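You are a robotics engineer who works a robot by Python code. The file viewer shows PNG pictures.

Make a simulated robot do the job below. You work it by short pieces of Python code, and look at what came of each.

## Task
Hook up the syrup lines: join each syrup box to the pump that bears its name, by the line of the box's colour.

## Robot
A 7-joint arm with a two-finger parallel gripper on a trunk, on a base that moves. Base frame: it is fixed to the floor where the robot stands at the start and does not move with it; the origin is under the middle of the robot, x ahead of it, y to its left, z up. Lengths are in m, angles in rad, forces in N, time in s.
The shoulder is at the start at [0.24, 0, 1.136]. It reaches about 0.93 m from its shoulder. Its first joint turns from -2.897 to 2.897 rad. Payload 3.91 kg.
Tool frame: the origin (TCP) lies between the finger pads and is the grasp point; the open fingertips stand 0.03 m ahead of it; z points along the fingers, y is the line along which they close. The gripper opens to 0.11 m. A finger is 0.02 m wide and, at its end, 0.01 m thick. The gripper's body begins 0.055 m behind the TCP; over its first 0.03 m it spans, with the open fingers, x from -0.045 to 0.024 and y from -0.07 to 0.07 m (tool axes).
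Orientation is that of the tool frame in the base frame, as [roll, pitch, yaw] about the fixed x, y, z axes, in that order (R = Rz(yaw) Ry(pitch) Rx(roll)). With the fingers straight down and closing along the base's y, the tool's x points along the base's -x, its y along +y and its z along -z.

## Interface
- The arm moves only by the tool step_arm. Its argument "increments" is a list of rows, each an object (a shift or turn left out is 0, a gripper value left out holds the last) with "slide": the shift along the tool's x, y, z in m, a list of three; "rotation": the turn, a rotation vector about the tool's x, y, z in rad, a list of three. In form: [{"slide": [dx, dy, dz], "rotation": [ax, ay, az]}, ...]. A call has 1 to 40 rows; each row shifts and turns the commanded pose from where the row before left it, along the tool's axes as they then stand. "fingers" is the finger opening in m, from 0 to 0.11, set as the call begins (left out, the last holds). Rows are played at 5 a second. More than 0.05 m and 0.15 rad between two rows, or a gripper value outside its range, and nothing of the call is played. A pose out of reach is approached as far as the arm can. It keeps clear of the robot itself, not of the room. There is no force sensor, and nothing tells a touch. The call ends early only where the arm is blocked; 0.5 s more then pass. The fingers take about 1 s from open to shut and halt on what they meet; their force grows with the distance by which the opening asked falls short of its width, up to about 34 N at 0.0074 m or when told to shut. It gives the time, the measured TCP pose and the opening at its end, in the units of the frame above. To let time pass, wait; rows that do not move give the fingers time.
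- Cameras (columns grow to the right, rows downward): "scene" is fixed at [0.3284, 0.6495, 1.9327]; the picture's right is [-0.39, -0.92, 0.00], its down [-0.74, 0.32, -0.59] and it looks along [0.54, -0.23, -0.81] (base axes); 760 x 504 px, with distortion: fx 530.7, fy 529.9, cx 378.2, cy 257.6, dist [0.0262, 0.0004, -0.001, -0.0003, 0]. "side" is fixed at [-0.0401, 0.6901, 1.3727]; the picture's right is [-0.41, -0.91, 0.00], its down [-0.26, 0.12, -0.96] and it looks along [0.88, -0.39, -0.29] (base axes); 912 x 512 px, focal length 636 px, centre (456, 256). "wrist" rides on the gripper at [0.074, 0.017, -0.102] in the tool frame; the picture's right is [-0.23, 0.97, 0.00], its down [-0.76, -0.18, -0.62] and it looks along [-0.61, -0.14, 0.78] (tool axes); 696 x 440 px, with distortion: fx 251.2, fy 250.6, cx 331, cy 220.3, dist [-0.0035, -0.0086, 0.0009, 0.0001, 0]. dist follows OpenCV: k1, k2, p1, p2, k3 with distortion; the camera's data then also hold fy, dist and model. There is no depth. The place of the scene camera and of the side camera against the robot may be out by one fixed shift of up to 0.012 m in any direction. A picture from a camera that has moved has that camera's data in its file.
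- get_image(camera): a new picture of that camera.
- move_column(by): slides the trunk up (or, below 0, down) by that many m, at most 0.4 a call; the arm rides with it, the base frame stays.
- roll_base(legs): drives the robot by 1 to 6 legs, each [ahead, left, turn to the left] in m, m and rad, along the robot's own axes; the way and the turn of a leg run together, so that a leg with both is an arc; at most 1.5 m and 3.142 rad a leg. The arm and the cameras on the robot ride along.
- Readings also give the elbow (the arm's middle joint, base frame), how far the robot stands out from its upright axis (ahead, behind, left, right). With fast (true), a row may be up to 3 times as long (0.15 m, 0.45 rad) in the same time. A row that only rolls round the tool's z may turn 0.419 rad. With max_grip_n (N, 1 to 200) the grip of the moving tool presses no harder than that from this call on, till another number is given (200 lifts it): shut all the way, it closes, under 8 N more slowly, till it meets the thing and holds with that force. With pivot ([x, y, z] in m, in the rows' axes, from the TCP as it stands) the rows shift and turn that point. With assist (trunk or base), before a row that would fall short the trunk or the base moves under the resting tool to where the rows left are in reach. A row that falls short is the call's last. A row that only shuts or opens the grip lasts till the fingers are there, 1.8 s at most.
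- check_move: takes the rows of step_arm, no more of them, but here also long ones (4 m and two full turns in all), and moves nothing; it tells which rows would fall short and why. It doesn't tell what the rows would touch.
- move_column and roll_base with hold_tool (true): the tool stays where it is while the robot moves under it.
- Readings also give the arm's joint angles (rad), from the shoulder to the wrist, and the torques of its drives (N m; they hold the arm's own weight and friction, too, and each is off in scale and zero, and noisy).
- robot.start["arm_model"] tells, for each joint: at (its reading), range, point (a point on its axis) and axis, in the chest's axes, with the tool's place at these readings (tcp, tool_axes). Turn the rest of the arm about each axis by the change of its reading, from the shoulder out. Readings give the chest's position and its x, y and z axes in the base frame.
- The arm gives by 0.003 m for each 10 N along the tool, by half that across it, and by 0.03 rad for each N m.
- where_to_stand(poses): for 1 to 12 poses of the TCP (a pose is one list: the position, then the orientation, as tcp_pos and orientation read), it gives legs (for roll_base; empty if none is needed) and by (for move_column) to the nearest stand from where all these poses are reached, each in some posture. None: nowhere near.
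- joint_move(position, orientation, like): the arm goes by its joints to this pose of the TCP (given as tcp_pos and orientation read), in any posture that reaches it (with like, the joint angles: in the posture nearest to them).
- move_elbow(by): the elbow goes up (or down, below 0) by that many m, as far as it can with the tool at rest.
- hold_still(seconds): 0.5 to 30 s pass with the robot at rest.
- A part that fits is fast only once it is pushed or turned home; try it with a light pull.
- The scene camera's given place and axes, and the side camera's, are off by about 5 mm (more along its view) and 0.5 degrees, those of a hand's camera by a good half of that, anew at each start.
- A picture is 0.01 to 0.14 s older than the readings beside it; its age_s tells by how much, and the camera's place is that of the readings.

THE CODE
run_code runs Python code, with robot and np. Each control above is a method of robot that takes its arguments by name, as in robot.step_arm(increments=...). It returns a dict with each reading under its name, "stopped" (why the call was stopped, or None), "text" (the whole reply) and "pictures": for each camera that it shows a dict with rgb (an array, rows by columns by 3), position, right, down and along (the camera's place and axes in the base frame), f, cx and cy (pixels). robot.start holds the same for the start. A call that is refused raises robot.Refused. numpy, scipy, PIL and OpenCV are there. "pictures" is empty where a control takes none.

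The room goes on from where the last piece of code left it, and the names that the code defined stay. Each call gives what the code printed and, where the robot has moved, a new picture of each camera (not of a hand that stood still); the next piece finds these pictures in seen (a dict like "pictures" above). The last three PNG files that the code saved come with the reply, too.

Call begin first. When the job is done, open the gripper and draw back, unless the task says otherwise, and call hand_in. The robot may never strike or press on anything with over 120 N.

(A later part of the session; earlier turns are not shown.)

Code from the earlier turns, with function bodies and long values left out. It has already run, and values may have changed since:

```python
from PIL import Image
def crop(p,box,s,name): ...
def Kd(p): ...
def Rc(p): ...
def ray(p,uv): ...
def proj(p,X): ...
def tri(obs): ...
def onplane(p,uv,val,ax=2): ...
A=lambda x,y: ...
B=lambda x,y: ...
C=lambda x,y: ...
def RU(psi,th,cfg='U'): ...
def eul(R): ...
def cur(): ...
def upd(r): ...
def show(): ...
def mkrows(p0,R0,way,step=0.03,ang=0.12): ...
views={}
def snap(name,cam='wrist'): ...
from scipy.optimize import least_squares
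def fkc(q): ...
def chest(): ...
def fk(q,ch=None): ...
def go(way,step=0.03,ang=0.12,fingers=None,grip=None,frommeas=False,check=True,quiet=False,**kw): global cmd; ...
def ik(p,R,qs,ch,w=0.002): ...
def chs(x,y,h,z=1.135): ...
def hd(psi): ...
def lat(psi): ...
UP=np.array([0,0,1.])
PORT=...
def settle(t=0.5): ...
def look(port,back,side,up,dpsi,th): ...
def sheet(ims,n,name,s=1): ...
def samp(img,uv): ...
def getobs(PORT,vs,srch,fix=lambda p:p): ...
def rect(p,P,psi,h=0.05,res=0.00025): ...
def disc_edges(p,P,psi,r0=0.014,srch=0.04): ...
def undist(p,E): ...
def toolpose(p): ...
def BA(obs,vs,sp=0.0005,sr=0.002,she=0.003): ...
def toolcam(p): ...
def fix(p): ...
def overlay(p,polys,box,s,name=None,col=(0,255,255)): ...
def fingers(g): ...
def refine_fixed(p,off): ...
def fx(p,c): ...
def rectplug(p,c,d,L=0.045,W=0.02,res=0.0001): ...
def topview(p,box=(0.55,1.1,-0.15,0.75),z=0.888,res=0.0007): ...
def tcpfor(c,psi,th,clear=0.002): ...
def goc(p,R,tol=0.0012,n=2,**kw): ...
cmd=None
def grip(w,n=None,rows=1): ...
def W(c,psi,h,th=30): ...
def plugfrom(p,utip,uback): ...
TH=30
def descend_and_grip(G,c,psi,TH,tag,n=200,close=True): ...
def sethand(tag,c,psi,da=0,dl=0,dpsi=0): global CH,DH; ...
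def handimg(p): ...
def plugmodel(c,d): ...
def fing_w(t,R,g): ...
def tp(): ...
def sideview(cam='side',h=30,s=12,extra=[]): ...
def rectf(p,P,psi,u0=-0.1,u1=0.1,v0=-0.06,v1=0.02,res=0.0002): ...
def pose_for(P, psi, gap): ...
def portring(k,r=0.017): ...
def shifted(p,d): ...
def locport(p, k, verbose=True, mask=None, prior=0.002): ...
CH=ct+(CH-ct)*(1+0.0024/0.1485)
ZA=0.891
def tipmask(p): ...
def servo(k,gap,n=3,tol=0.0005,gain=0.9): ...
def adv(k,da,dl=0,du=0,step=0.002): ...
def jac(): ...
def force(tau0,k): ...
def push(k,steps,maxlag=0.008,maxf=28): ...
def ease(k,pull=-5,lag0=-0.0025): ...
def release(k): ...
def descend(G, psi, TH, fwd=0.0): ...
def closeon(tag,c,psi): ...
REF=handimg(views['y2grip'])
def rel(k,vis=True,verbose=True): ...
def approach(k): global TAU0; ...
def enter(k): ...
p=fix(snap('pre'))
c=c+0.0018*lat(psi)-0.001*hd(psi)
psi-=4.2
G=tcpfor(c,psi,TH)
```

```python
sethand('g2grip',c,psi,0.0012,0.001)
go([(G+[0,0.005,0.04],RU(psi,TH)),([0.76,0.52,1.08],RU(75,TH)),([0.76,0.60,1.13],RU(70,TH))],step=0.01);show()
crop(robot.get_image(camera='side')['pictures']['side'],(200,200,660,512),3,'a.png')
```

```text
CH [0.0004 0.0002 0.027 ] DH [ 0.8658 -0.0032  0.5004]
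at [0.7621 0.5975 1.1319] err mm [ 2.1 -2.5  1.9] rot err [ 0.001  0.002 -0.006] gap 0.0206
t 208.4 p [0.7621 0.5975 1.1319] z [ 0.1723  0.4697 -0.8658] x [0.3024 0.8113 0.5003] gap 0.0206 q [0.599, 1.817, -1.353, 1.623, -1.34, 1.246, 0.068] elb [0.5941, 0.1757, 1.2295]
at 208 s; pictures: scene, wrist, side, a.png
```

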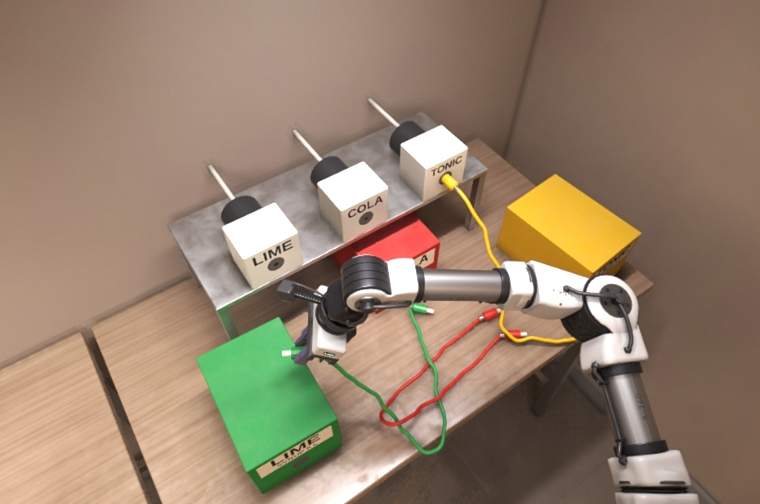

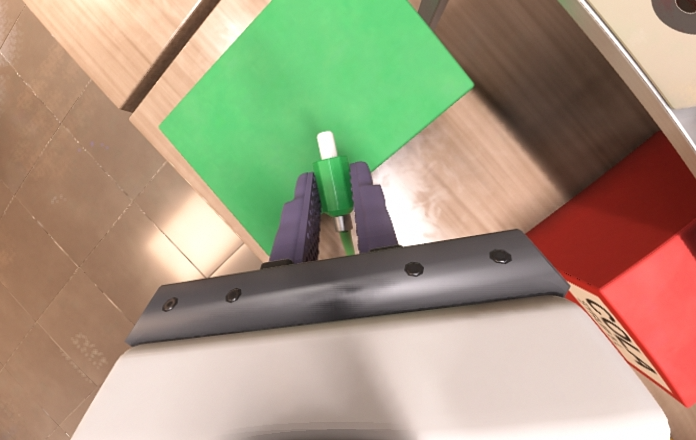

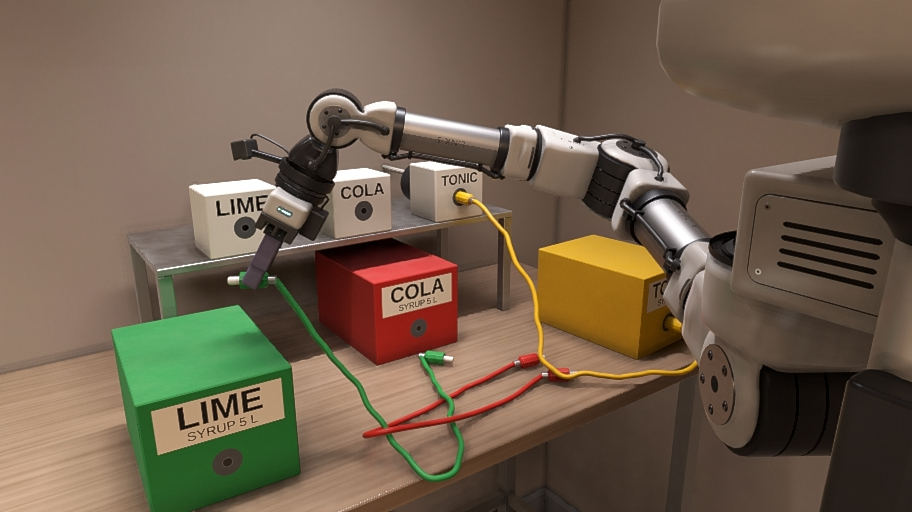

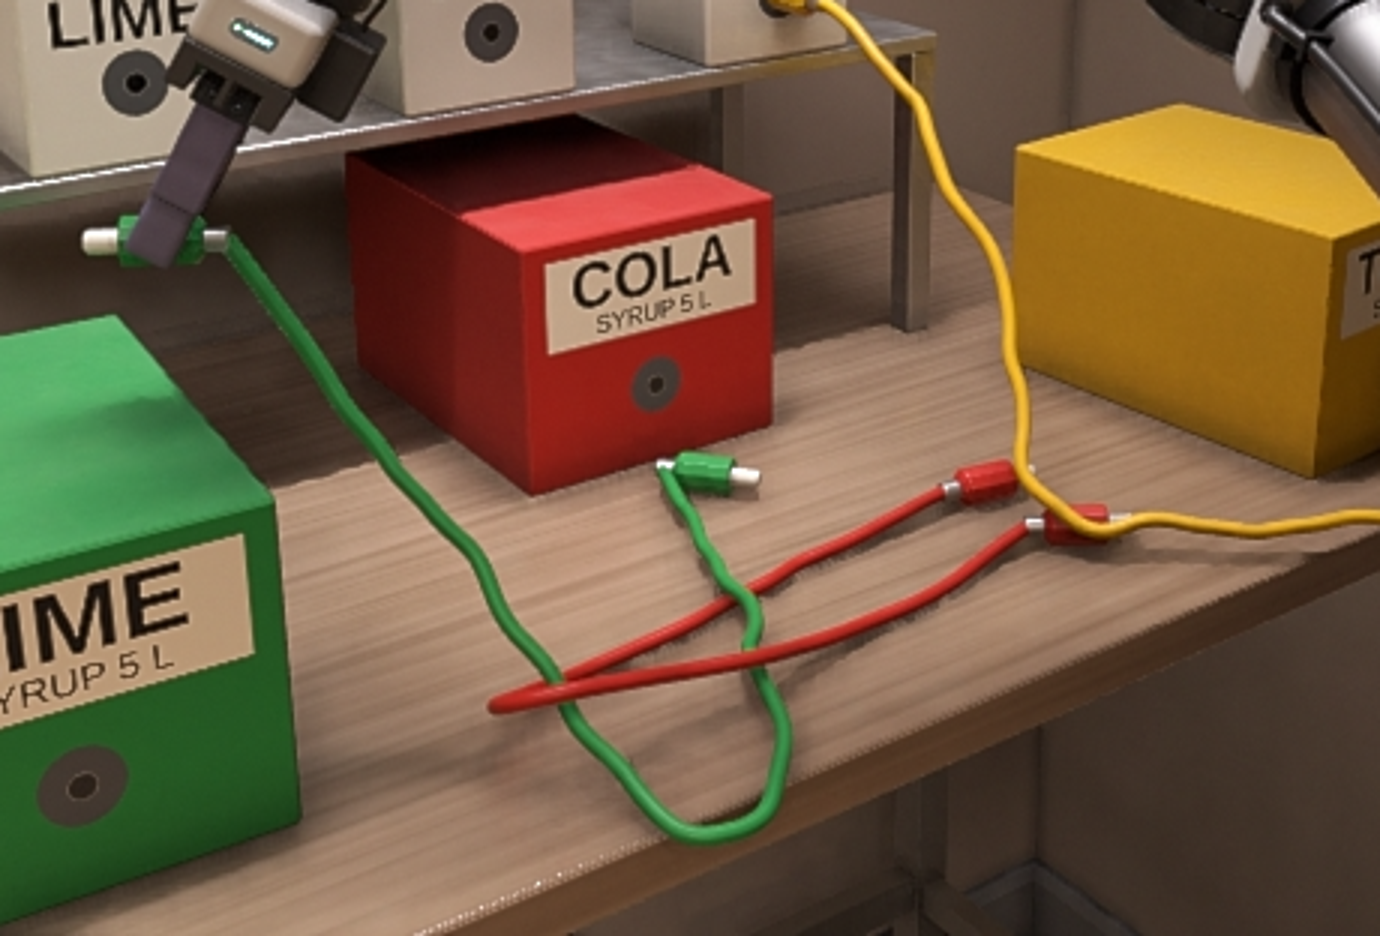

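```python
go([([0.78,0.57,1.27],RU(60,TH))],step=0.008);show()
crop(robot.get_image(camera='side')['pictures']['side'],(200,200,660,512),3,'a.png')
```

```text
at [0.782  0.5674 1.2728] err mm [ 2.  -2.6  2.8] rot err [ 0.001  0.002 -0.005] gap 0.0206
t 212.6 p [0.782  0.5674 1.2728] z [ 0.2506  0.4331 -0.8658] x [0.4376 0.7471 0.5003] gap 0.0206 q [0.546, 1.948, -1.154, 1.377, -1.318, 1.508, 0.134] elb [0.5821, 0.1951, 1.2806]
at 213 s; pictures: scene, wrist, side, a.png
```

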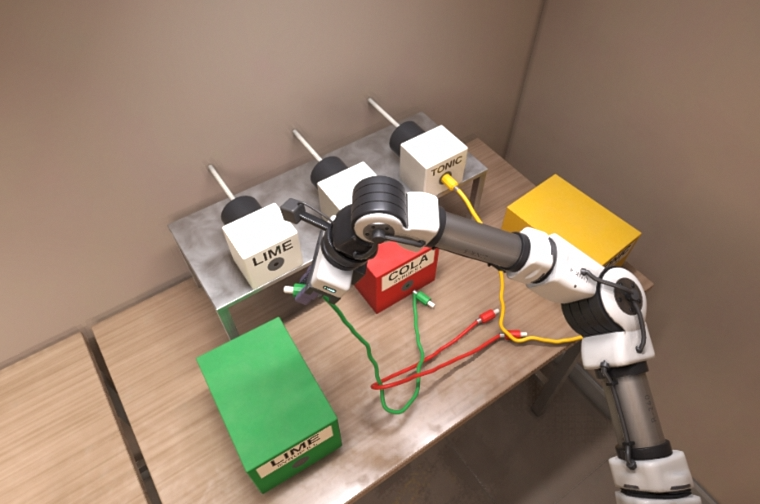

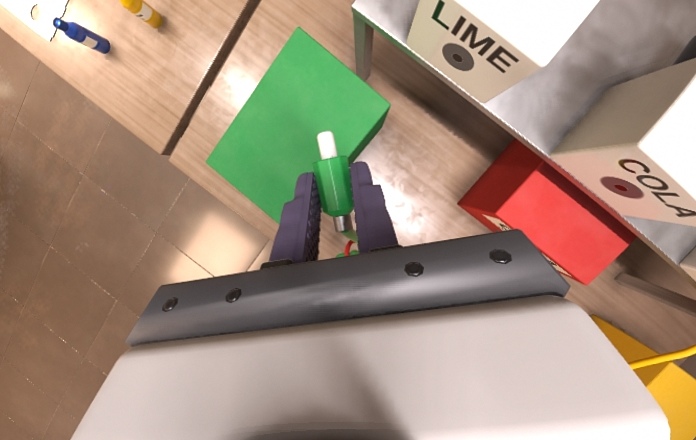

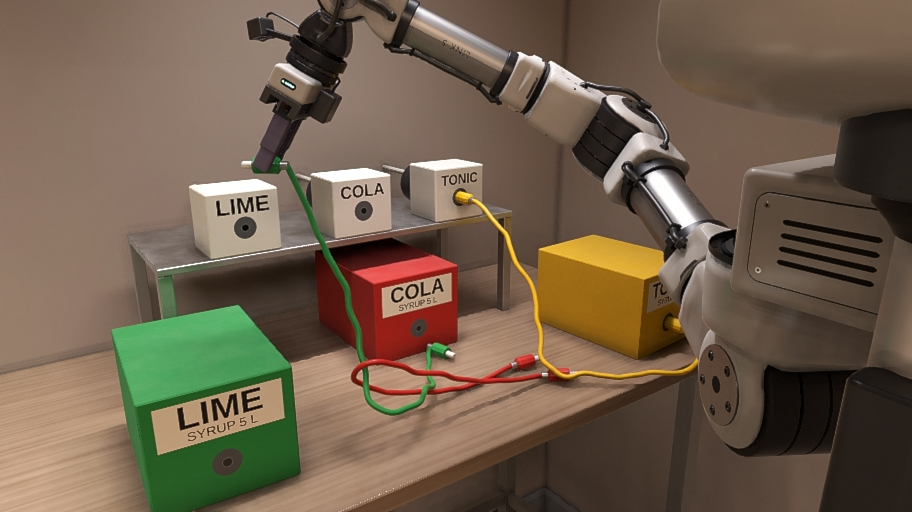

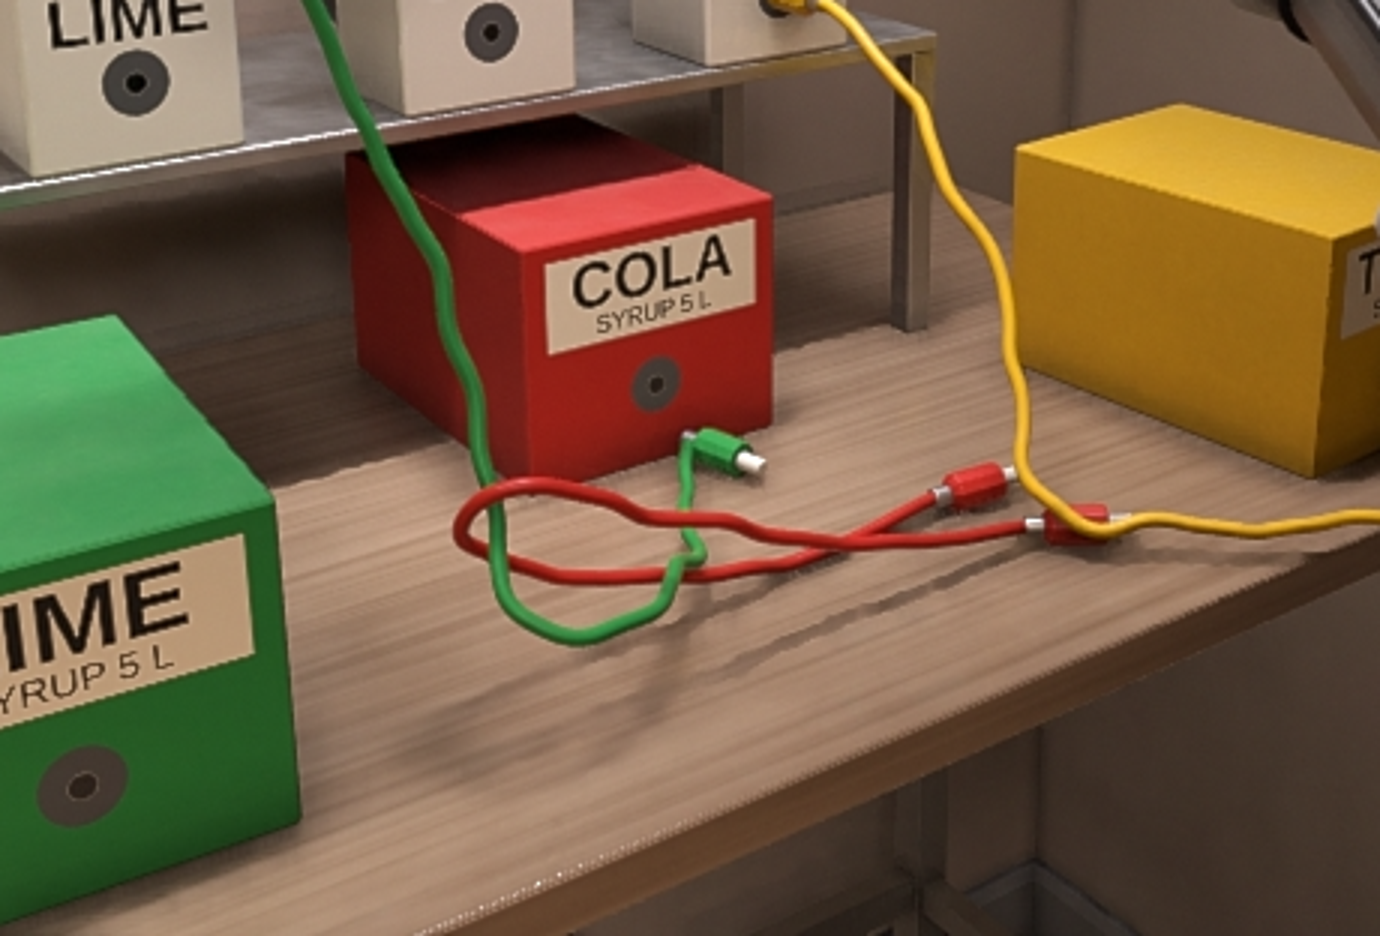

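```python
a=fx(seen['scene'],'scene');b=fx(seen['side'],'side')
for n,u,v in [('g apex',(397,413),(392,413)),('r apex',(373,386),(353,373)),('g2 kink',(369,346),(347,289)),('g1 ferrule',(415,294),(429,345)),('g1 tip',(433,305),(454,355)),('r1',(487,317),(524,361)),('r2',(512,335),(558,374))]:
    print(n,*tri([(a,u),(b,v)]))
crop(seen['scene'],(330,270,540,430),6,'a.png')
```

```text
g apex [0.6614 0.4682 0.9378] [0.0029 0.0029]
r apex [0.7147 0.4993 0.9773] [0.0009 0.0009]
g2 kink [0.7431 0.494  1.0854] [0.0012 0.0012]
g1 ferrule [0.9158 0.3118 0.8989] [0.0005 0.0005]
g1 tip [0.8769 0.2826 0.8905] [0.0008 0.0008]
r1 [0.7995 0.1877 0.8945] [0.0003 0.0003]
r2 [0.7392 0.1595 0.8926] [0.0004 0.0004]
at 213 s; pictures: a.png
```

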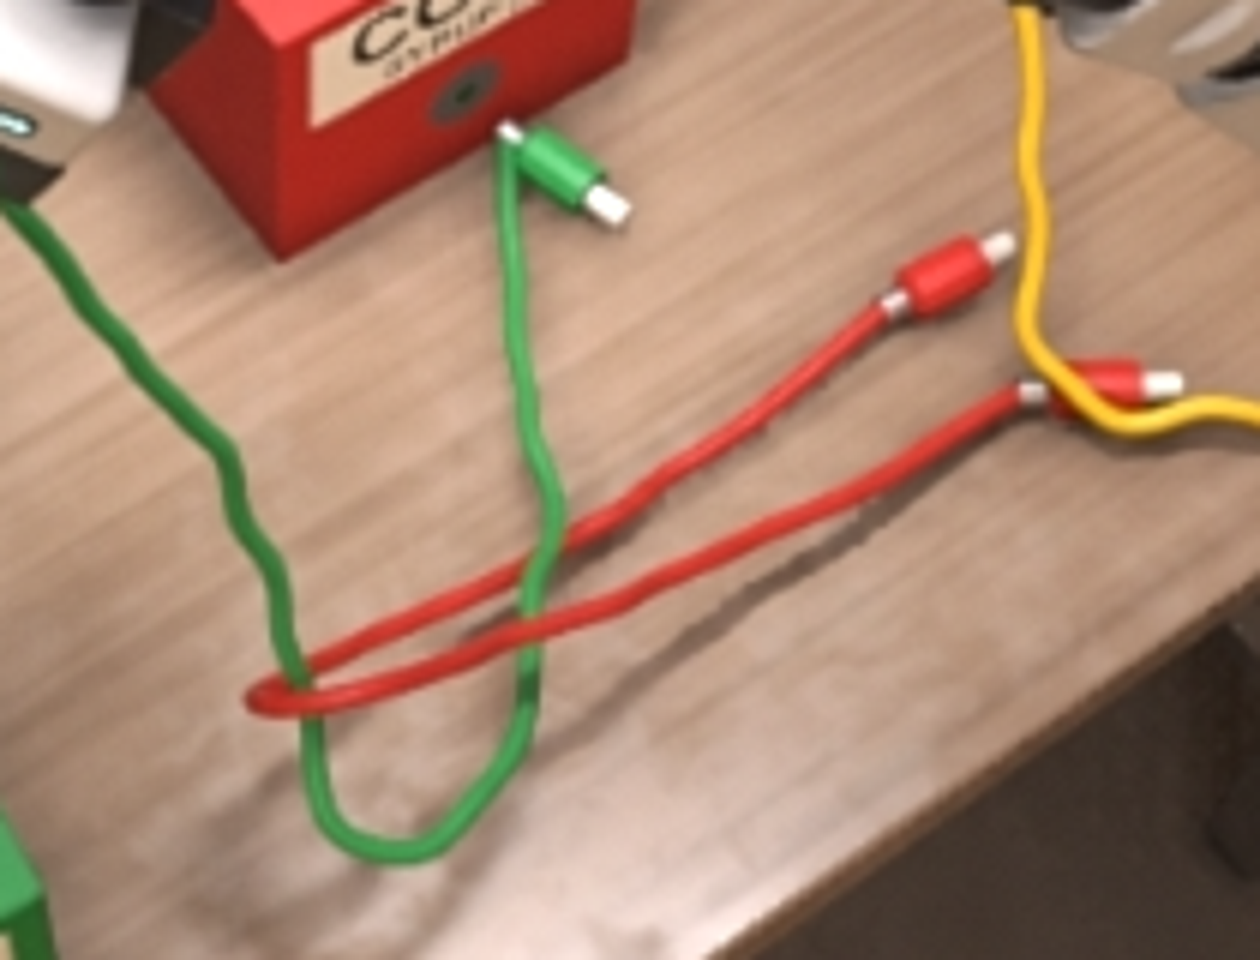

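```python
go([([0.79,0.69,1.27],RU(65,TH))],step=0.008);show()
crop(robot.get_image(camera='side')['pictures']['side'],(200,200,660,512),3,'a.png')
```

```text
at [0.793  0.6886 1.2733] err mm [ 3.  -1.4  3.3] rot err [ 0.     0.006 -0.004] gap 0.0206
t 216.6 p [0.793  0.6886 1.2733] z [ 0.2078  0.4524 -0.8673] x [0.3724 0.7833 0.4977] gap 0.0206 q [0.176, 1.976, -1.278, 1.004, -1.358, 1.501, 0.012] elb [0.5881, 0.3188, 1.2881]
at 217 s; pictures: scene, wrist, side, a.png
```

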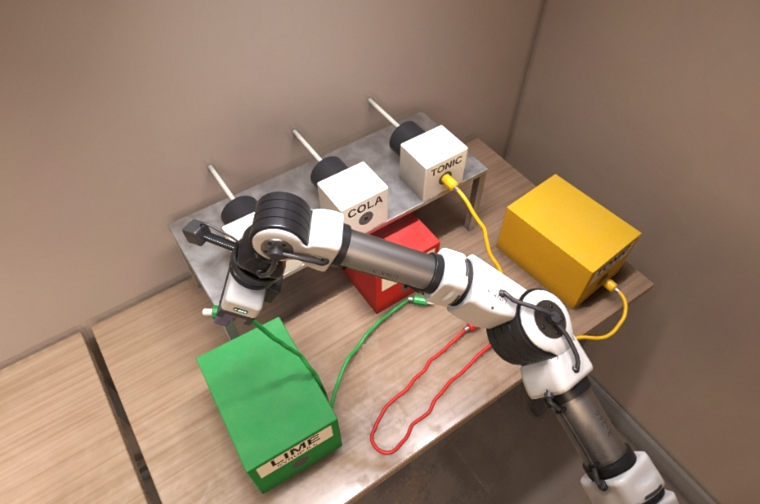

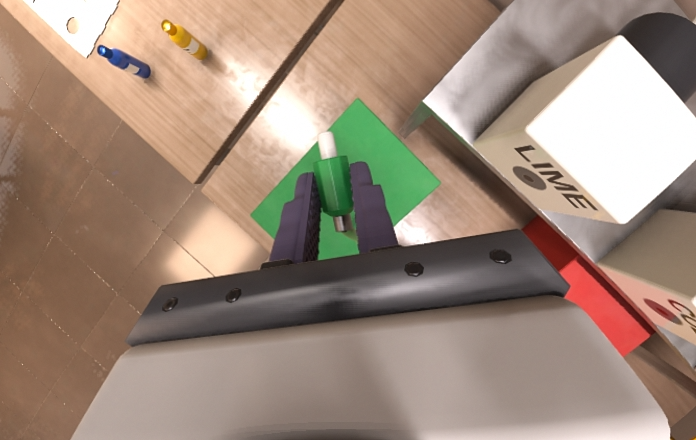

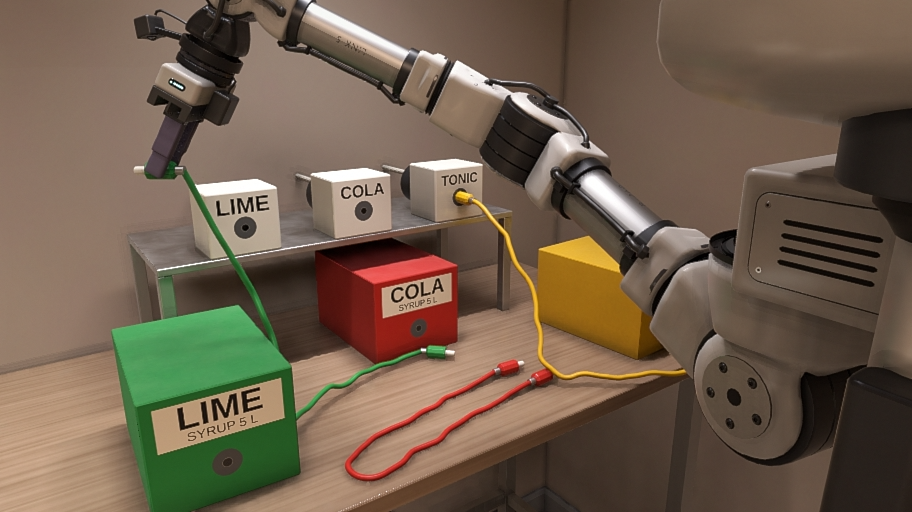

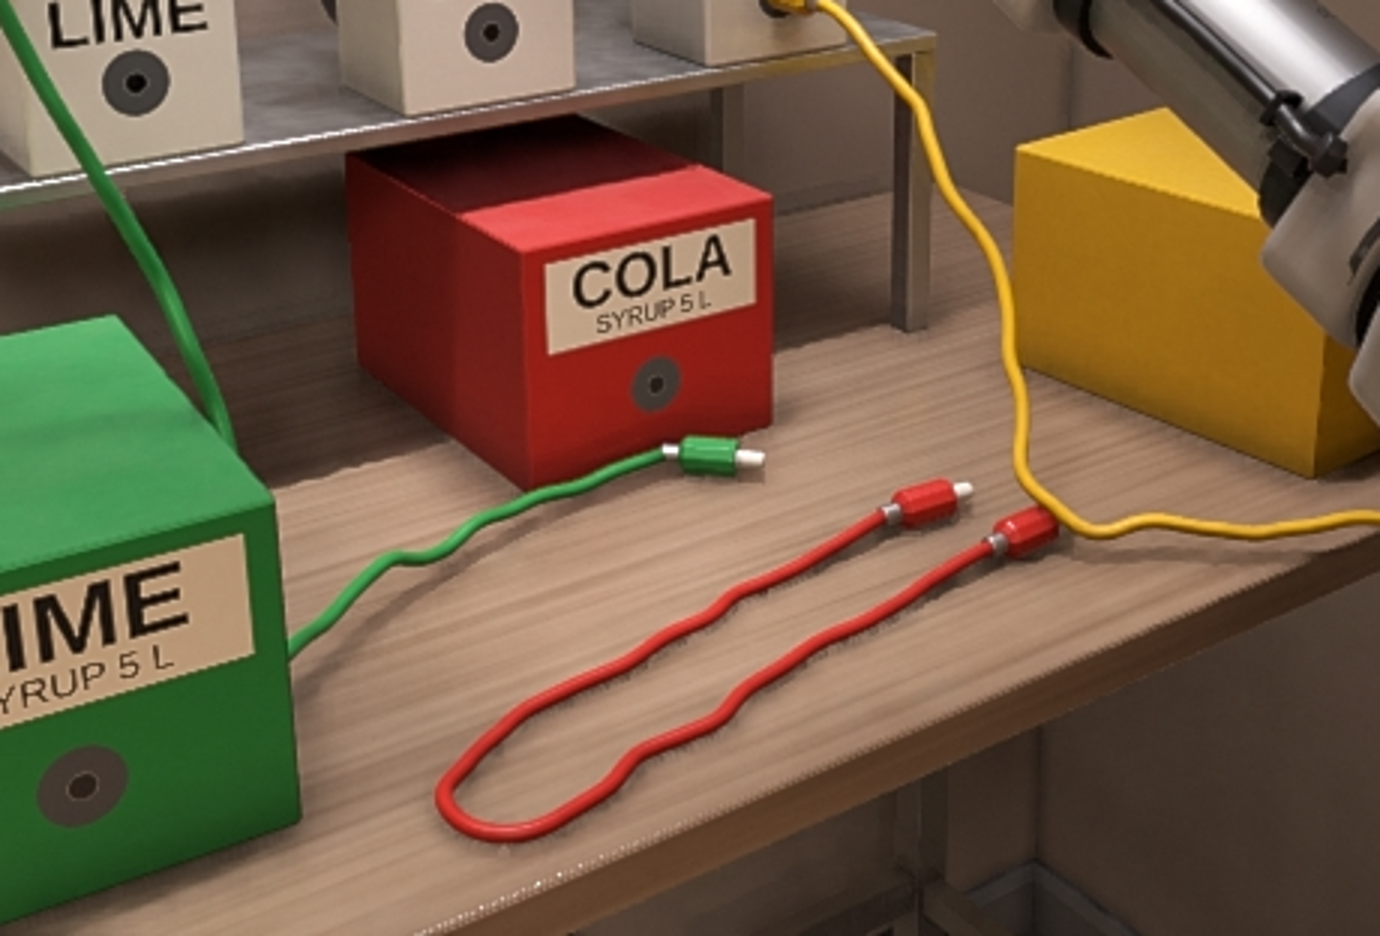

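```python
go([([0.66,0.63,1.26],RU(50,TH)),([0.54,0.66,1.23],RU(40,TH)),([0.47,0.72,1.20],RU(40,TH))],step=0.012);show()
```

```text
at [0.4719 0.7208 1.2022] err mm [1.9 0.8 2.2] rot err [ 0.003  0.006 -0.003] gap 0.0206
t 223.4 p [0.4719 0.7208 1.2022] z [ 0.3787  0.3231 -0.8673] x [0.6684 0.5528 0.4977] gap 0.0206 q [0.065, 1.991, -1.175, 1.923, -1.553, 1.696, 1.422] elb [0.5759, 0.3505, 1.2962]
at 224 s; pictures: scene, wrist, side
```

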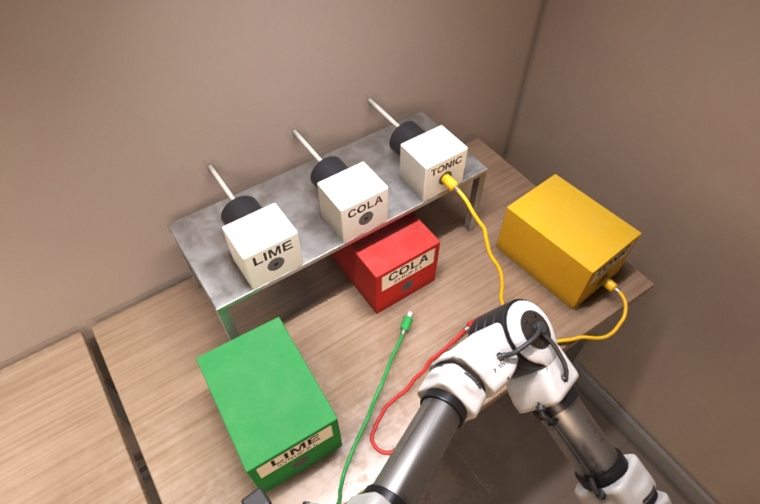

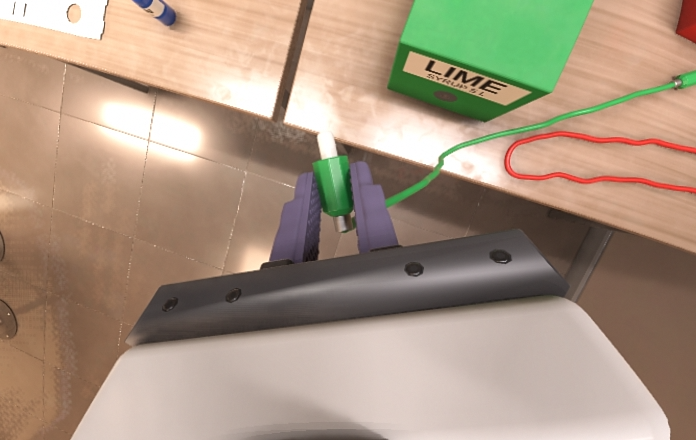

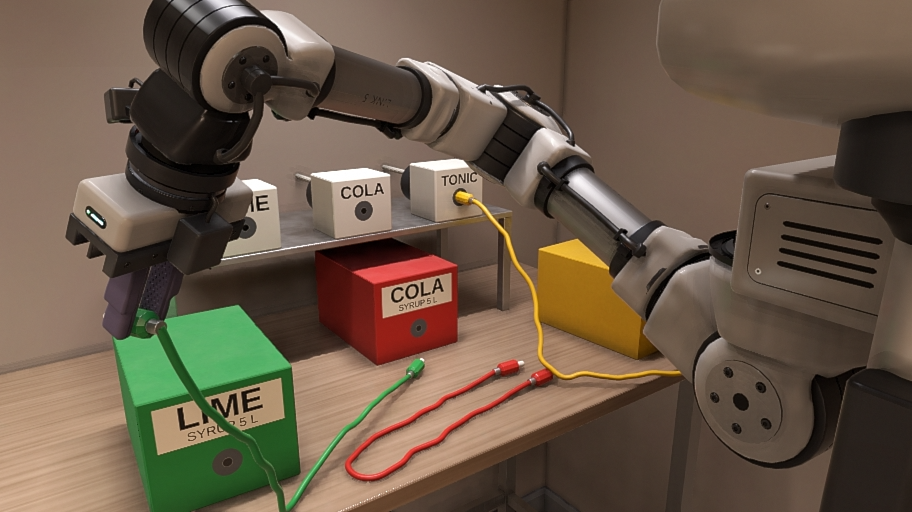

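```python
P,ps=PORT['limeB'];t,R=pose_for(P,ps,0.06)
go([([0.445,0.75,1.20],RU(40,TH))],step=0.01)
go([([0.53,0.67,1.10],RU(25,TH)),(t+[0,0,0.03],R)],step=0.015);show()
sheet([REF,handimg(snap('t'))],2,'a.png')
```

```text
at [0.4465 0.7488 1.2024] err mm [ 1.5 -1.2  2.4] rot err [ 0.003  0.006 -0.001] gap 0.0206
at [0.5468 0.6526 0.9854] err mm [-0.5 -1.2  3.2] rot err [ 0.004  0.007 -0.006] gap 0.0206
t 229.3 p [0.5468 0.6526 0.9854] z [ 0.4895  0.0746 -0.8688] x [0.8603 0.1212 0.4951] gap 0.0206 q [0.183, 1.775, -1.606, 2.14, -1.887, 1.653, 2.018] elb [0.6112, 0.3189, 1.2065]
at 230 s; pictures: scene, wrist, side, a.png
```

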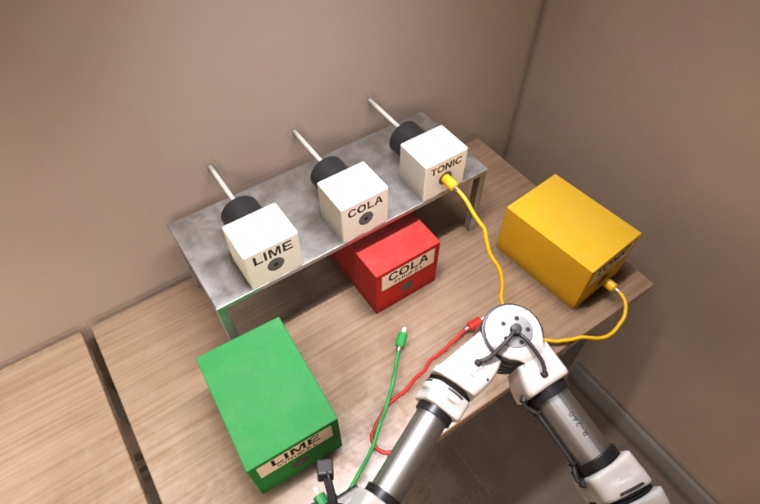

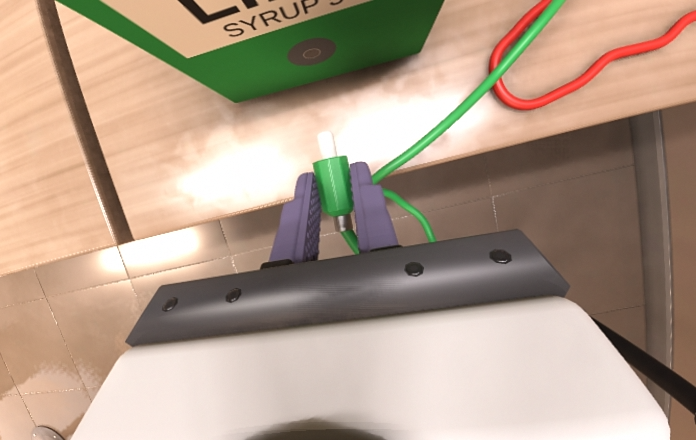

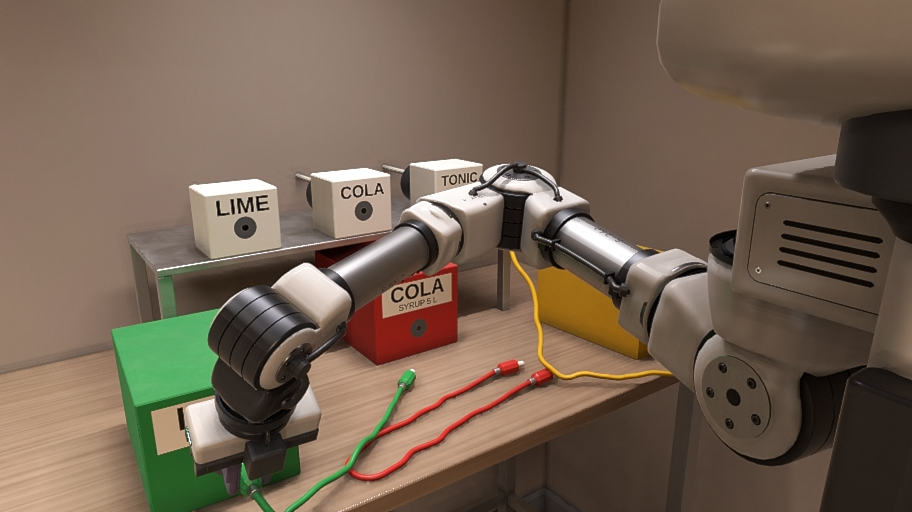

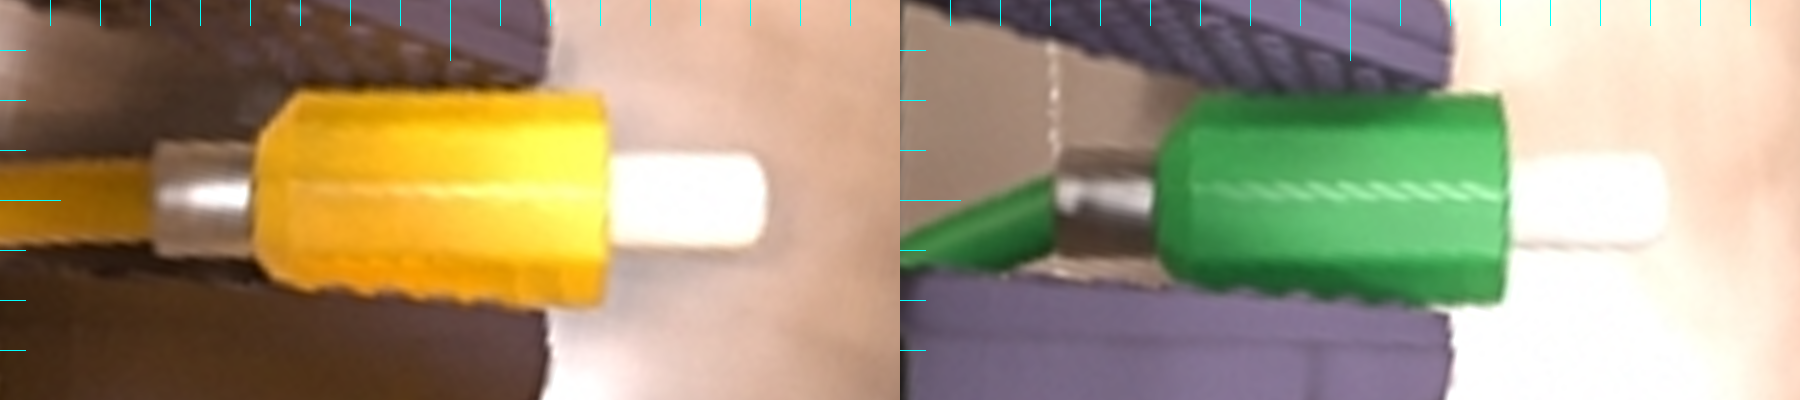

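```python
import inspect
def locport(p,k,verbose=True,mask=None,prior=0.002):
    t=np.linspace(0,2*np.pi,72,endpoint=False);P,psi=PORT[k]
    ring=P+0.01704*(np.outer(np.cos(t),lat(psi))+np.outer(np.sin(t),UP));d=np.zeros(3)
    for it,hw in enumerate((5,3,2.5,2.5)):
        u=proj(shifted(p,d),ring);tg=np.roll(u,-1,0)-np.roll(u,1,0);n=np.c_[tg[:,1],-tg[:,0]];n/=np.linalg.norm(n,axis=1)[:,None]
        n*=np.sign(np.sum(n*(u-u.mean(0)),1))[:,None];ss=np.linspace(-hw,hw,41);E=[];I=[]
        for i in range(72):
            if mask is not None and mask(u[i]): continue
            s=samp(p['rgb'],u[i]+np.outer(ss,n[i]));a=s[:4].mean(0);dd=s[-4:].mean(0)-a
            if np.linalg.norm(dd)<15 or dd.max()<8: continue
            tt=(s-a)@dd/(dd@dd);kk=np.sum(np.clip(1-tt,-.2,1.2));E.append(u[i]+n[i]*np.interp(kk-.5,np.arange(41),ss));I.append(i)
        if len(I)<20: print('locport: few edges');return np.zeros(3)
        E=np.array(E)
        s=least_squares(lambda x:np.r_[np.sum((proj(shifted(p,x),ring[I])-E)*n[I],1)/0.2,x/prior],d,loss='soft_l1');d=s.x
    if verbose: print('locport',k,'d mm',(d*1000).round(2),'n',len(I),'rms px',(np.sqrt(np.mean(s.fun[:-3]**2))*0.2).round(2))
    return d
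def wristcheck(k,name='a.png'):
    p=fix(snap('t'));d=locport(p,k,True,tipmask(p),prior=0.0006);t,R=toolpose(views['t']);P,ps=PORT[k]
    sheet([overlay(p,[],(270,80,400,240),6),overlay(shifted(p,d),[portring(k),portring(k,0.0055),np.array([P,P-0.07*hd(ps)])]+plugmodel(t+d+R@CH,R@DH),(270,80,400,240),6)],2,name)
approach('limeB');wristcheck('limeB')
```

```text
at [0.5753 0.6579 0.9564] err mm [-1.7 -0.5  4.2] rot err [ 0.004  0.007 -0.006] gap 0.0206
t 230.6 p [0.5753 0.6579 0.9564] z [ 0.4895  0.0746 -0.8688] x [0.8603 0.1212 0.4951] gap 0.0206 q [0.199, 1.737, -1.674, 2.08, -1.96, 1.59, 1.963] elb [0.6171, 0.312, 1.1922]
t 230.6 tip(ax,lat,up) mm [-30.1  -0.8   3.4] raw [-31.   -0.7   3.4] yaw,pitch deg [-0.3 -0.3] lag [-0.8 -0.6  3.6]
t 231.7 tip(ax,lat,up) mm [-13.4   1.1   0.4] raw [-13.9   0.7   0.4] yaw,pitch deg [-0.3 -0.3] lag [-0.9  0.1  3.7]
t 233.1 tip(ax,lat,up) mm [-12.5   0.5   0.4] raw [-12.1  -0.1   0.5] yaw,pitch deg [-0.2 -0.3] lag [-0.4  0.2  4.1]
t 233.1 tip(ax,lat,up) mm [-12.3   0.4   0.4] raw [-12.1  -0.1   0.4] yaw,pitch deg [-0.2 -0.3] lag [-0.3  0.2  4.1]
t 234.3 tip(ax,lat,up) mm [-3.3 -0.9 -1.4] raw [-3.4 -1.  -1.3] yaw,pitch deg [-0.3 -0.3] lag [ 0.  -0.4  2.8]
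t 234.7 tip(ax,lat,up) mm [-3.1 -0.6  0.8] raw [-3.   0.2  1.2] yaw,pitch deg [-0.3 -0.3] lag [0.1 0.  4. ]
t 235.2 tip(ax,lat,up) mm [-2.3  0.8 -0.2] raw [-2.8  0.8 -0.3] yaw,pitch deg [-0.3 -0.3] lag [0.2 0.  3.2]
locport limeB d mm [0.46 0.11 0.44] n 62 rms px 0.08
at 235 s; pictures: scene, wrist, side, b.png, a.png
```

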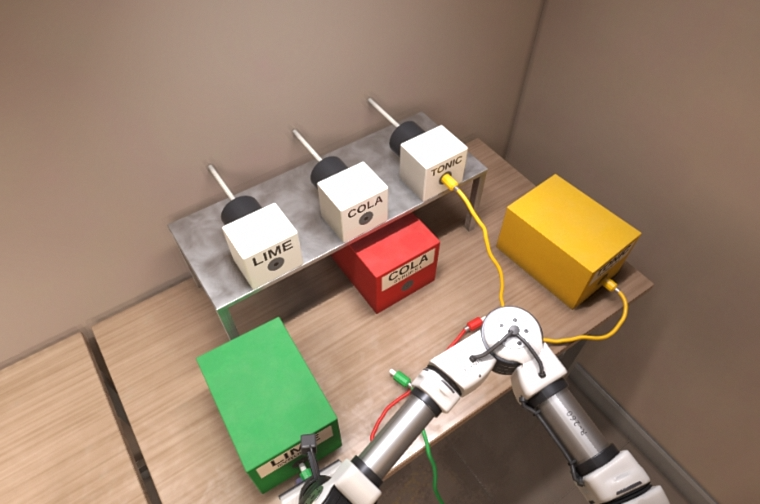

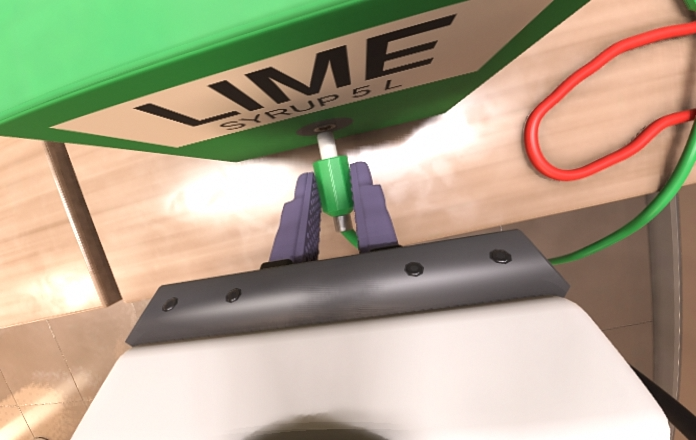

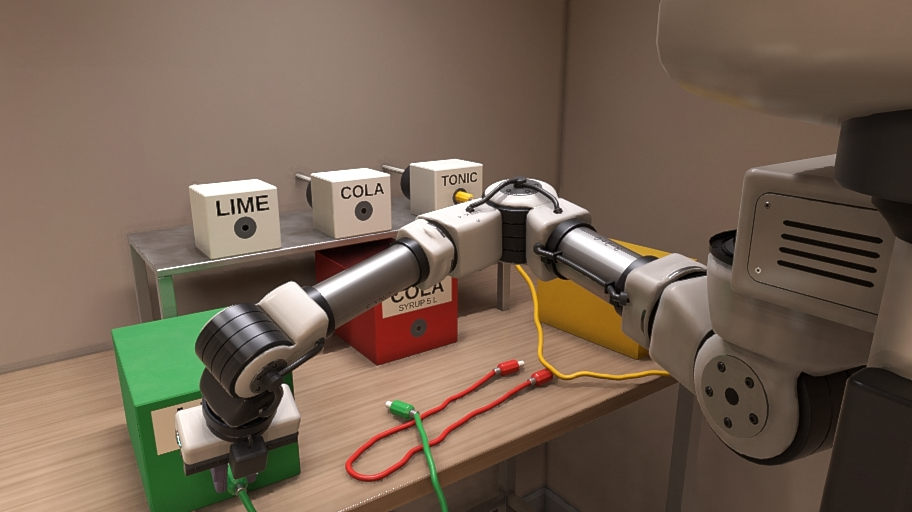

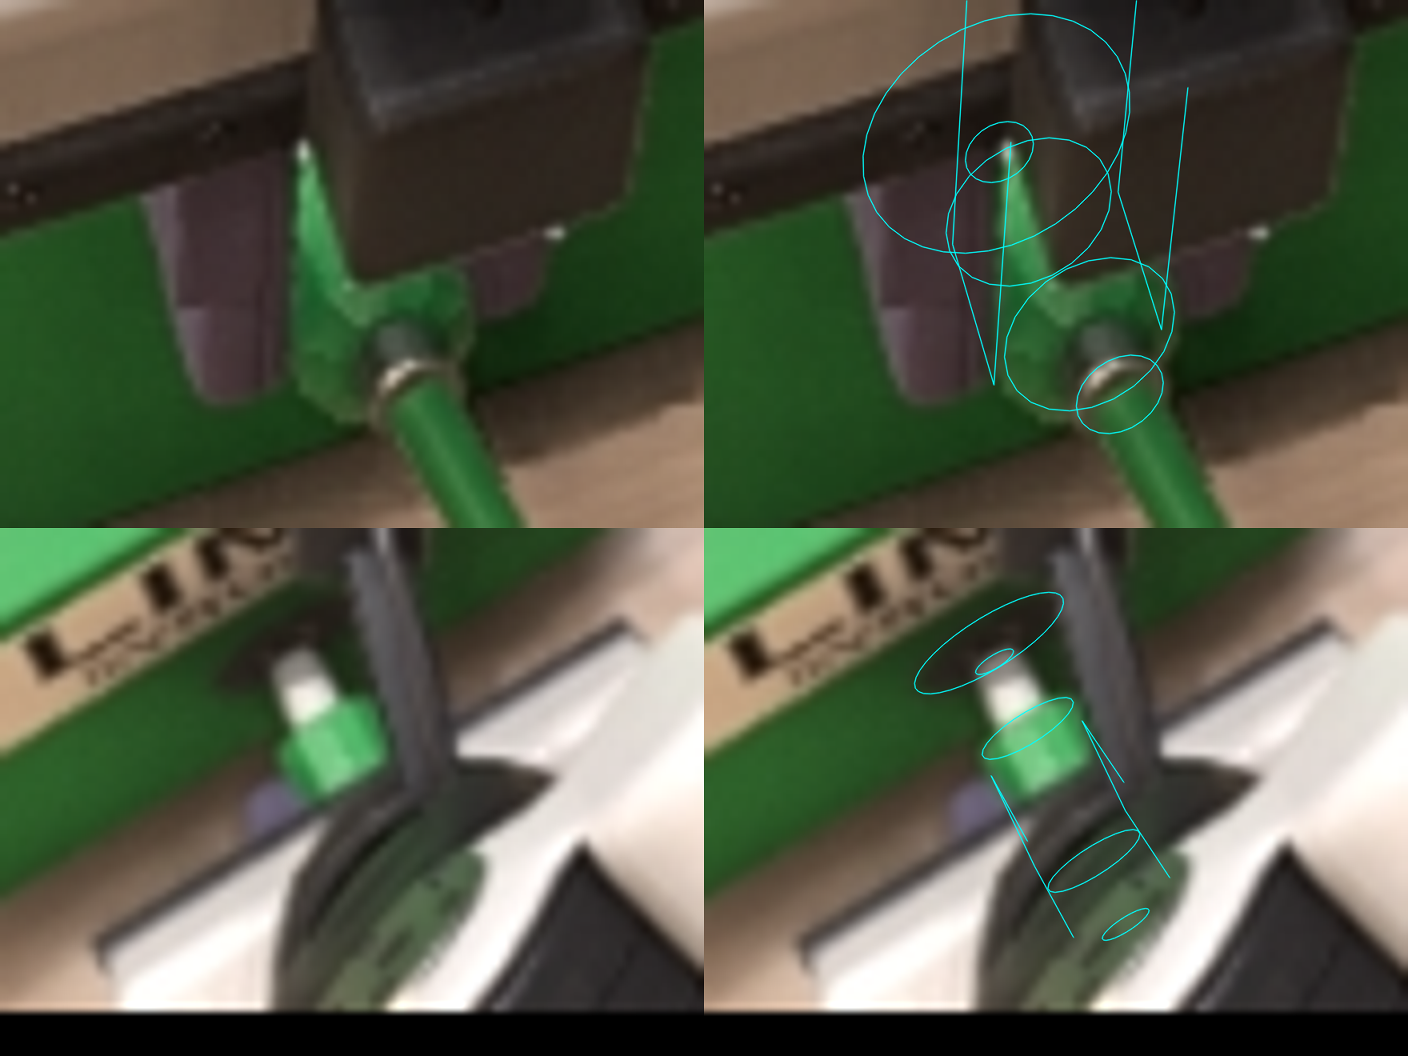

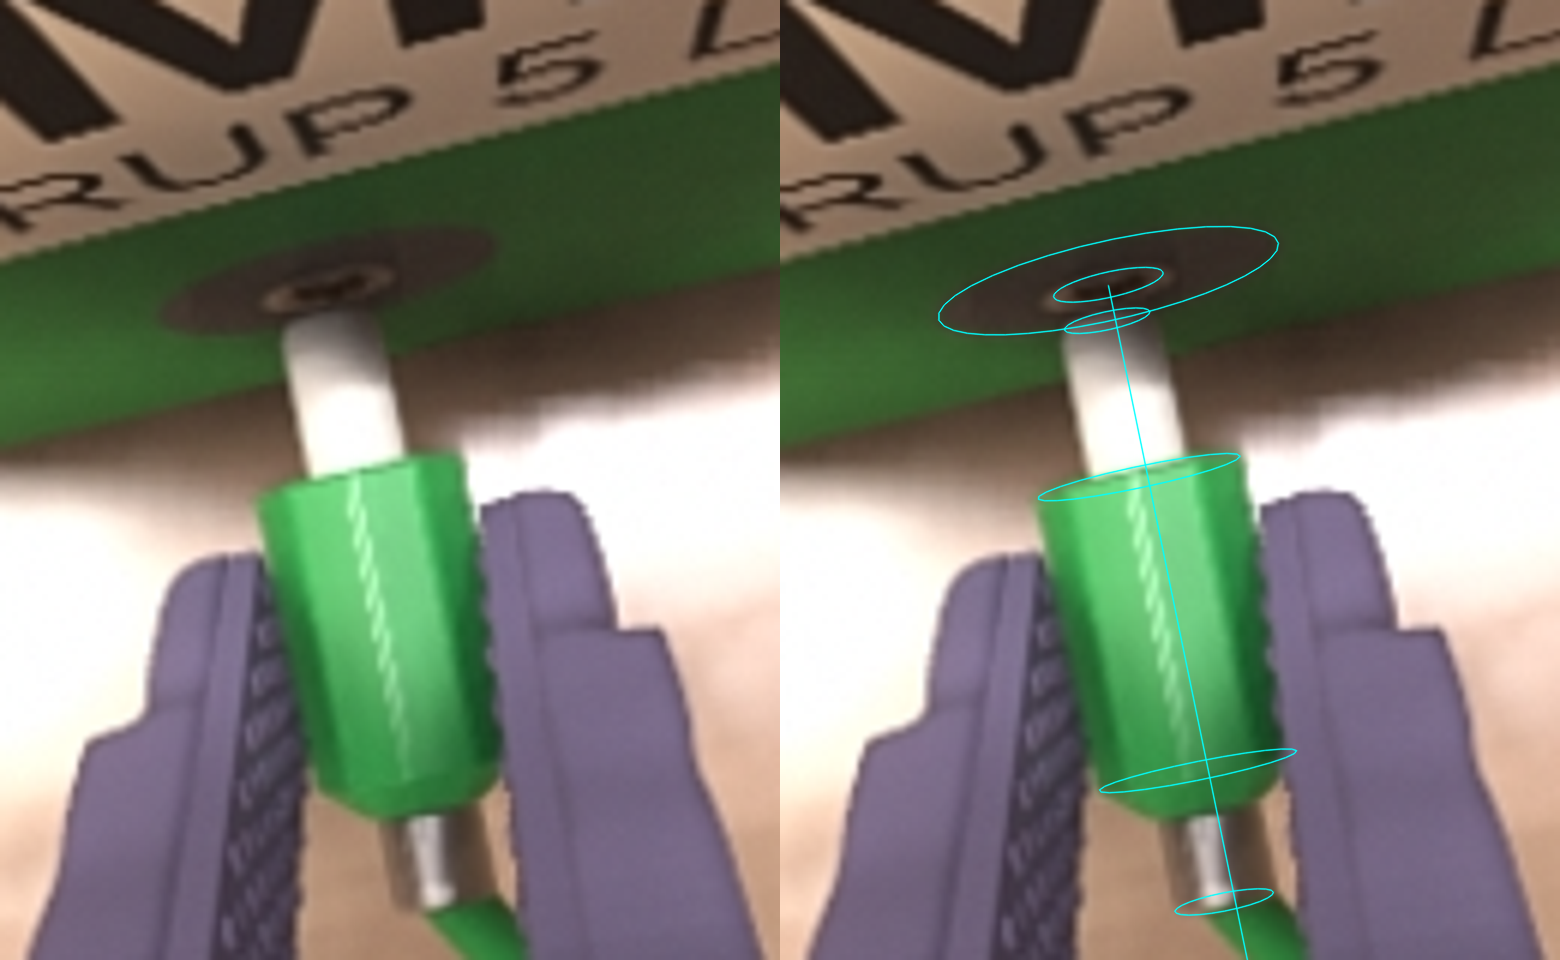

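```python
def cen(col='g',box=(375,392,425,425)):
    im=robot.get_image(camera='side')['pictures']['side']['rgb'];a=im[box[1]:box[3],box[0]:box[2]].astype(float)
    m=np.clip(a[...,1]-a[...,0]-10,0,40);yy,xx=np.mgrid[:m.shape[0],:m.shape[1]]
    return np.array([(m*xx).sum(),(m*yy).sum()])/max(m.sum(),1),m.sum()
print(cen());settle(0.5);print(cen());settle(0.5);print(cen())
crop(robot.get_image(camera='side')['pictures']['side'],(320,350,520,512),5,'a.png')
```

```text
(array([28.7983, 17.9724]), np.float64(13450.0))
(array([28.8187, 17.9661]), np.float64(13411.0))
(array([28.8199, 17.9625]), np.float64(13427.0))
at 236 s; pictures: scene, wrist, side, a.png
```

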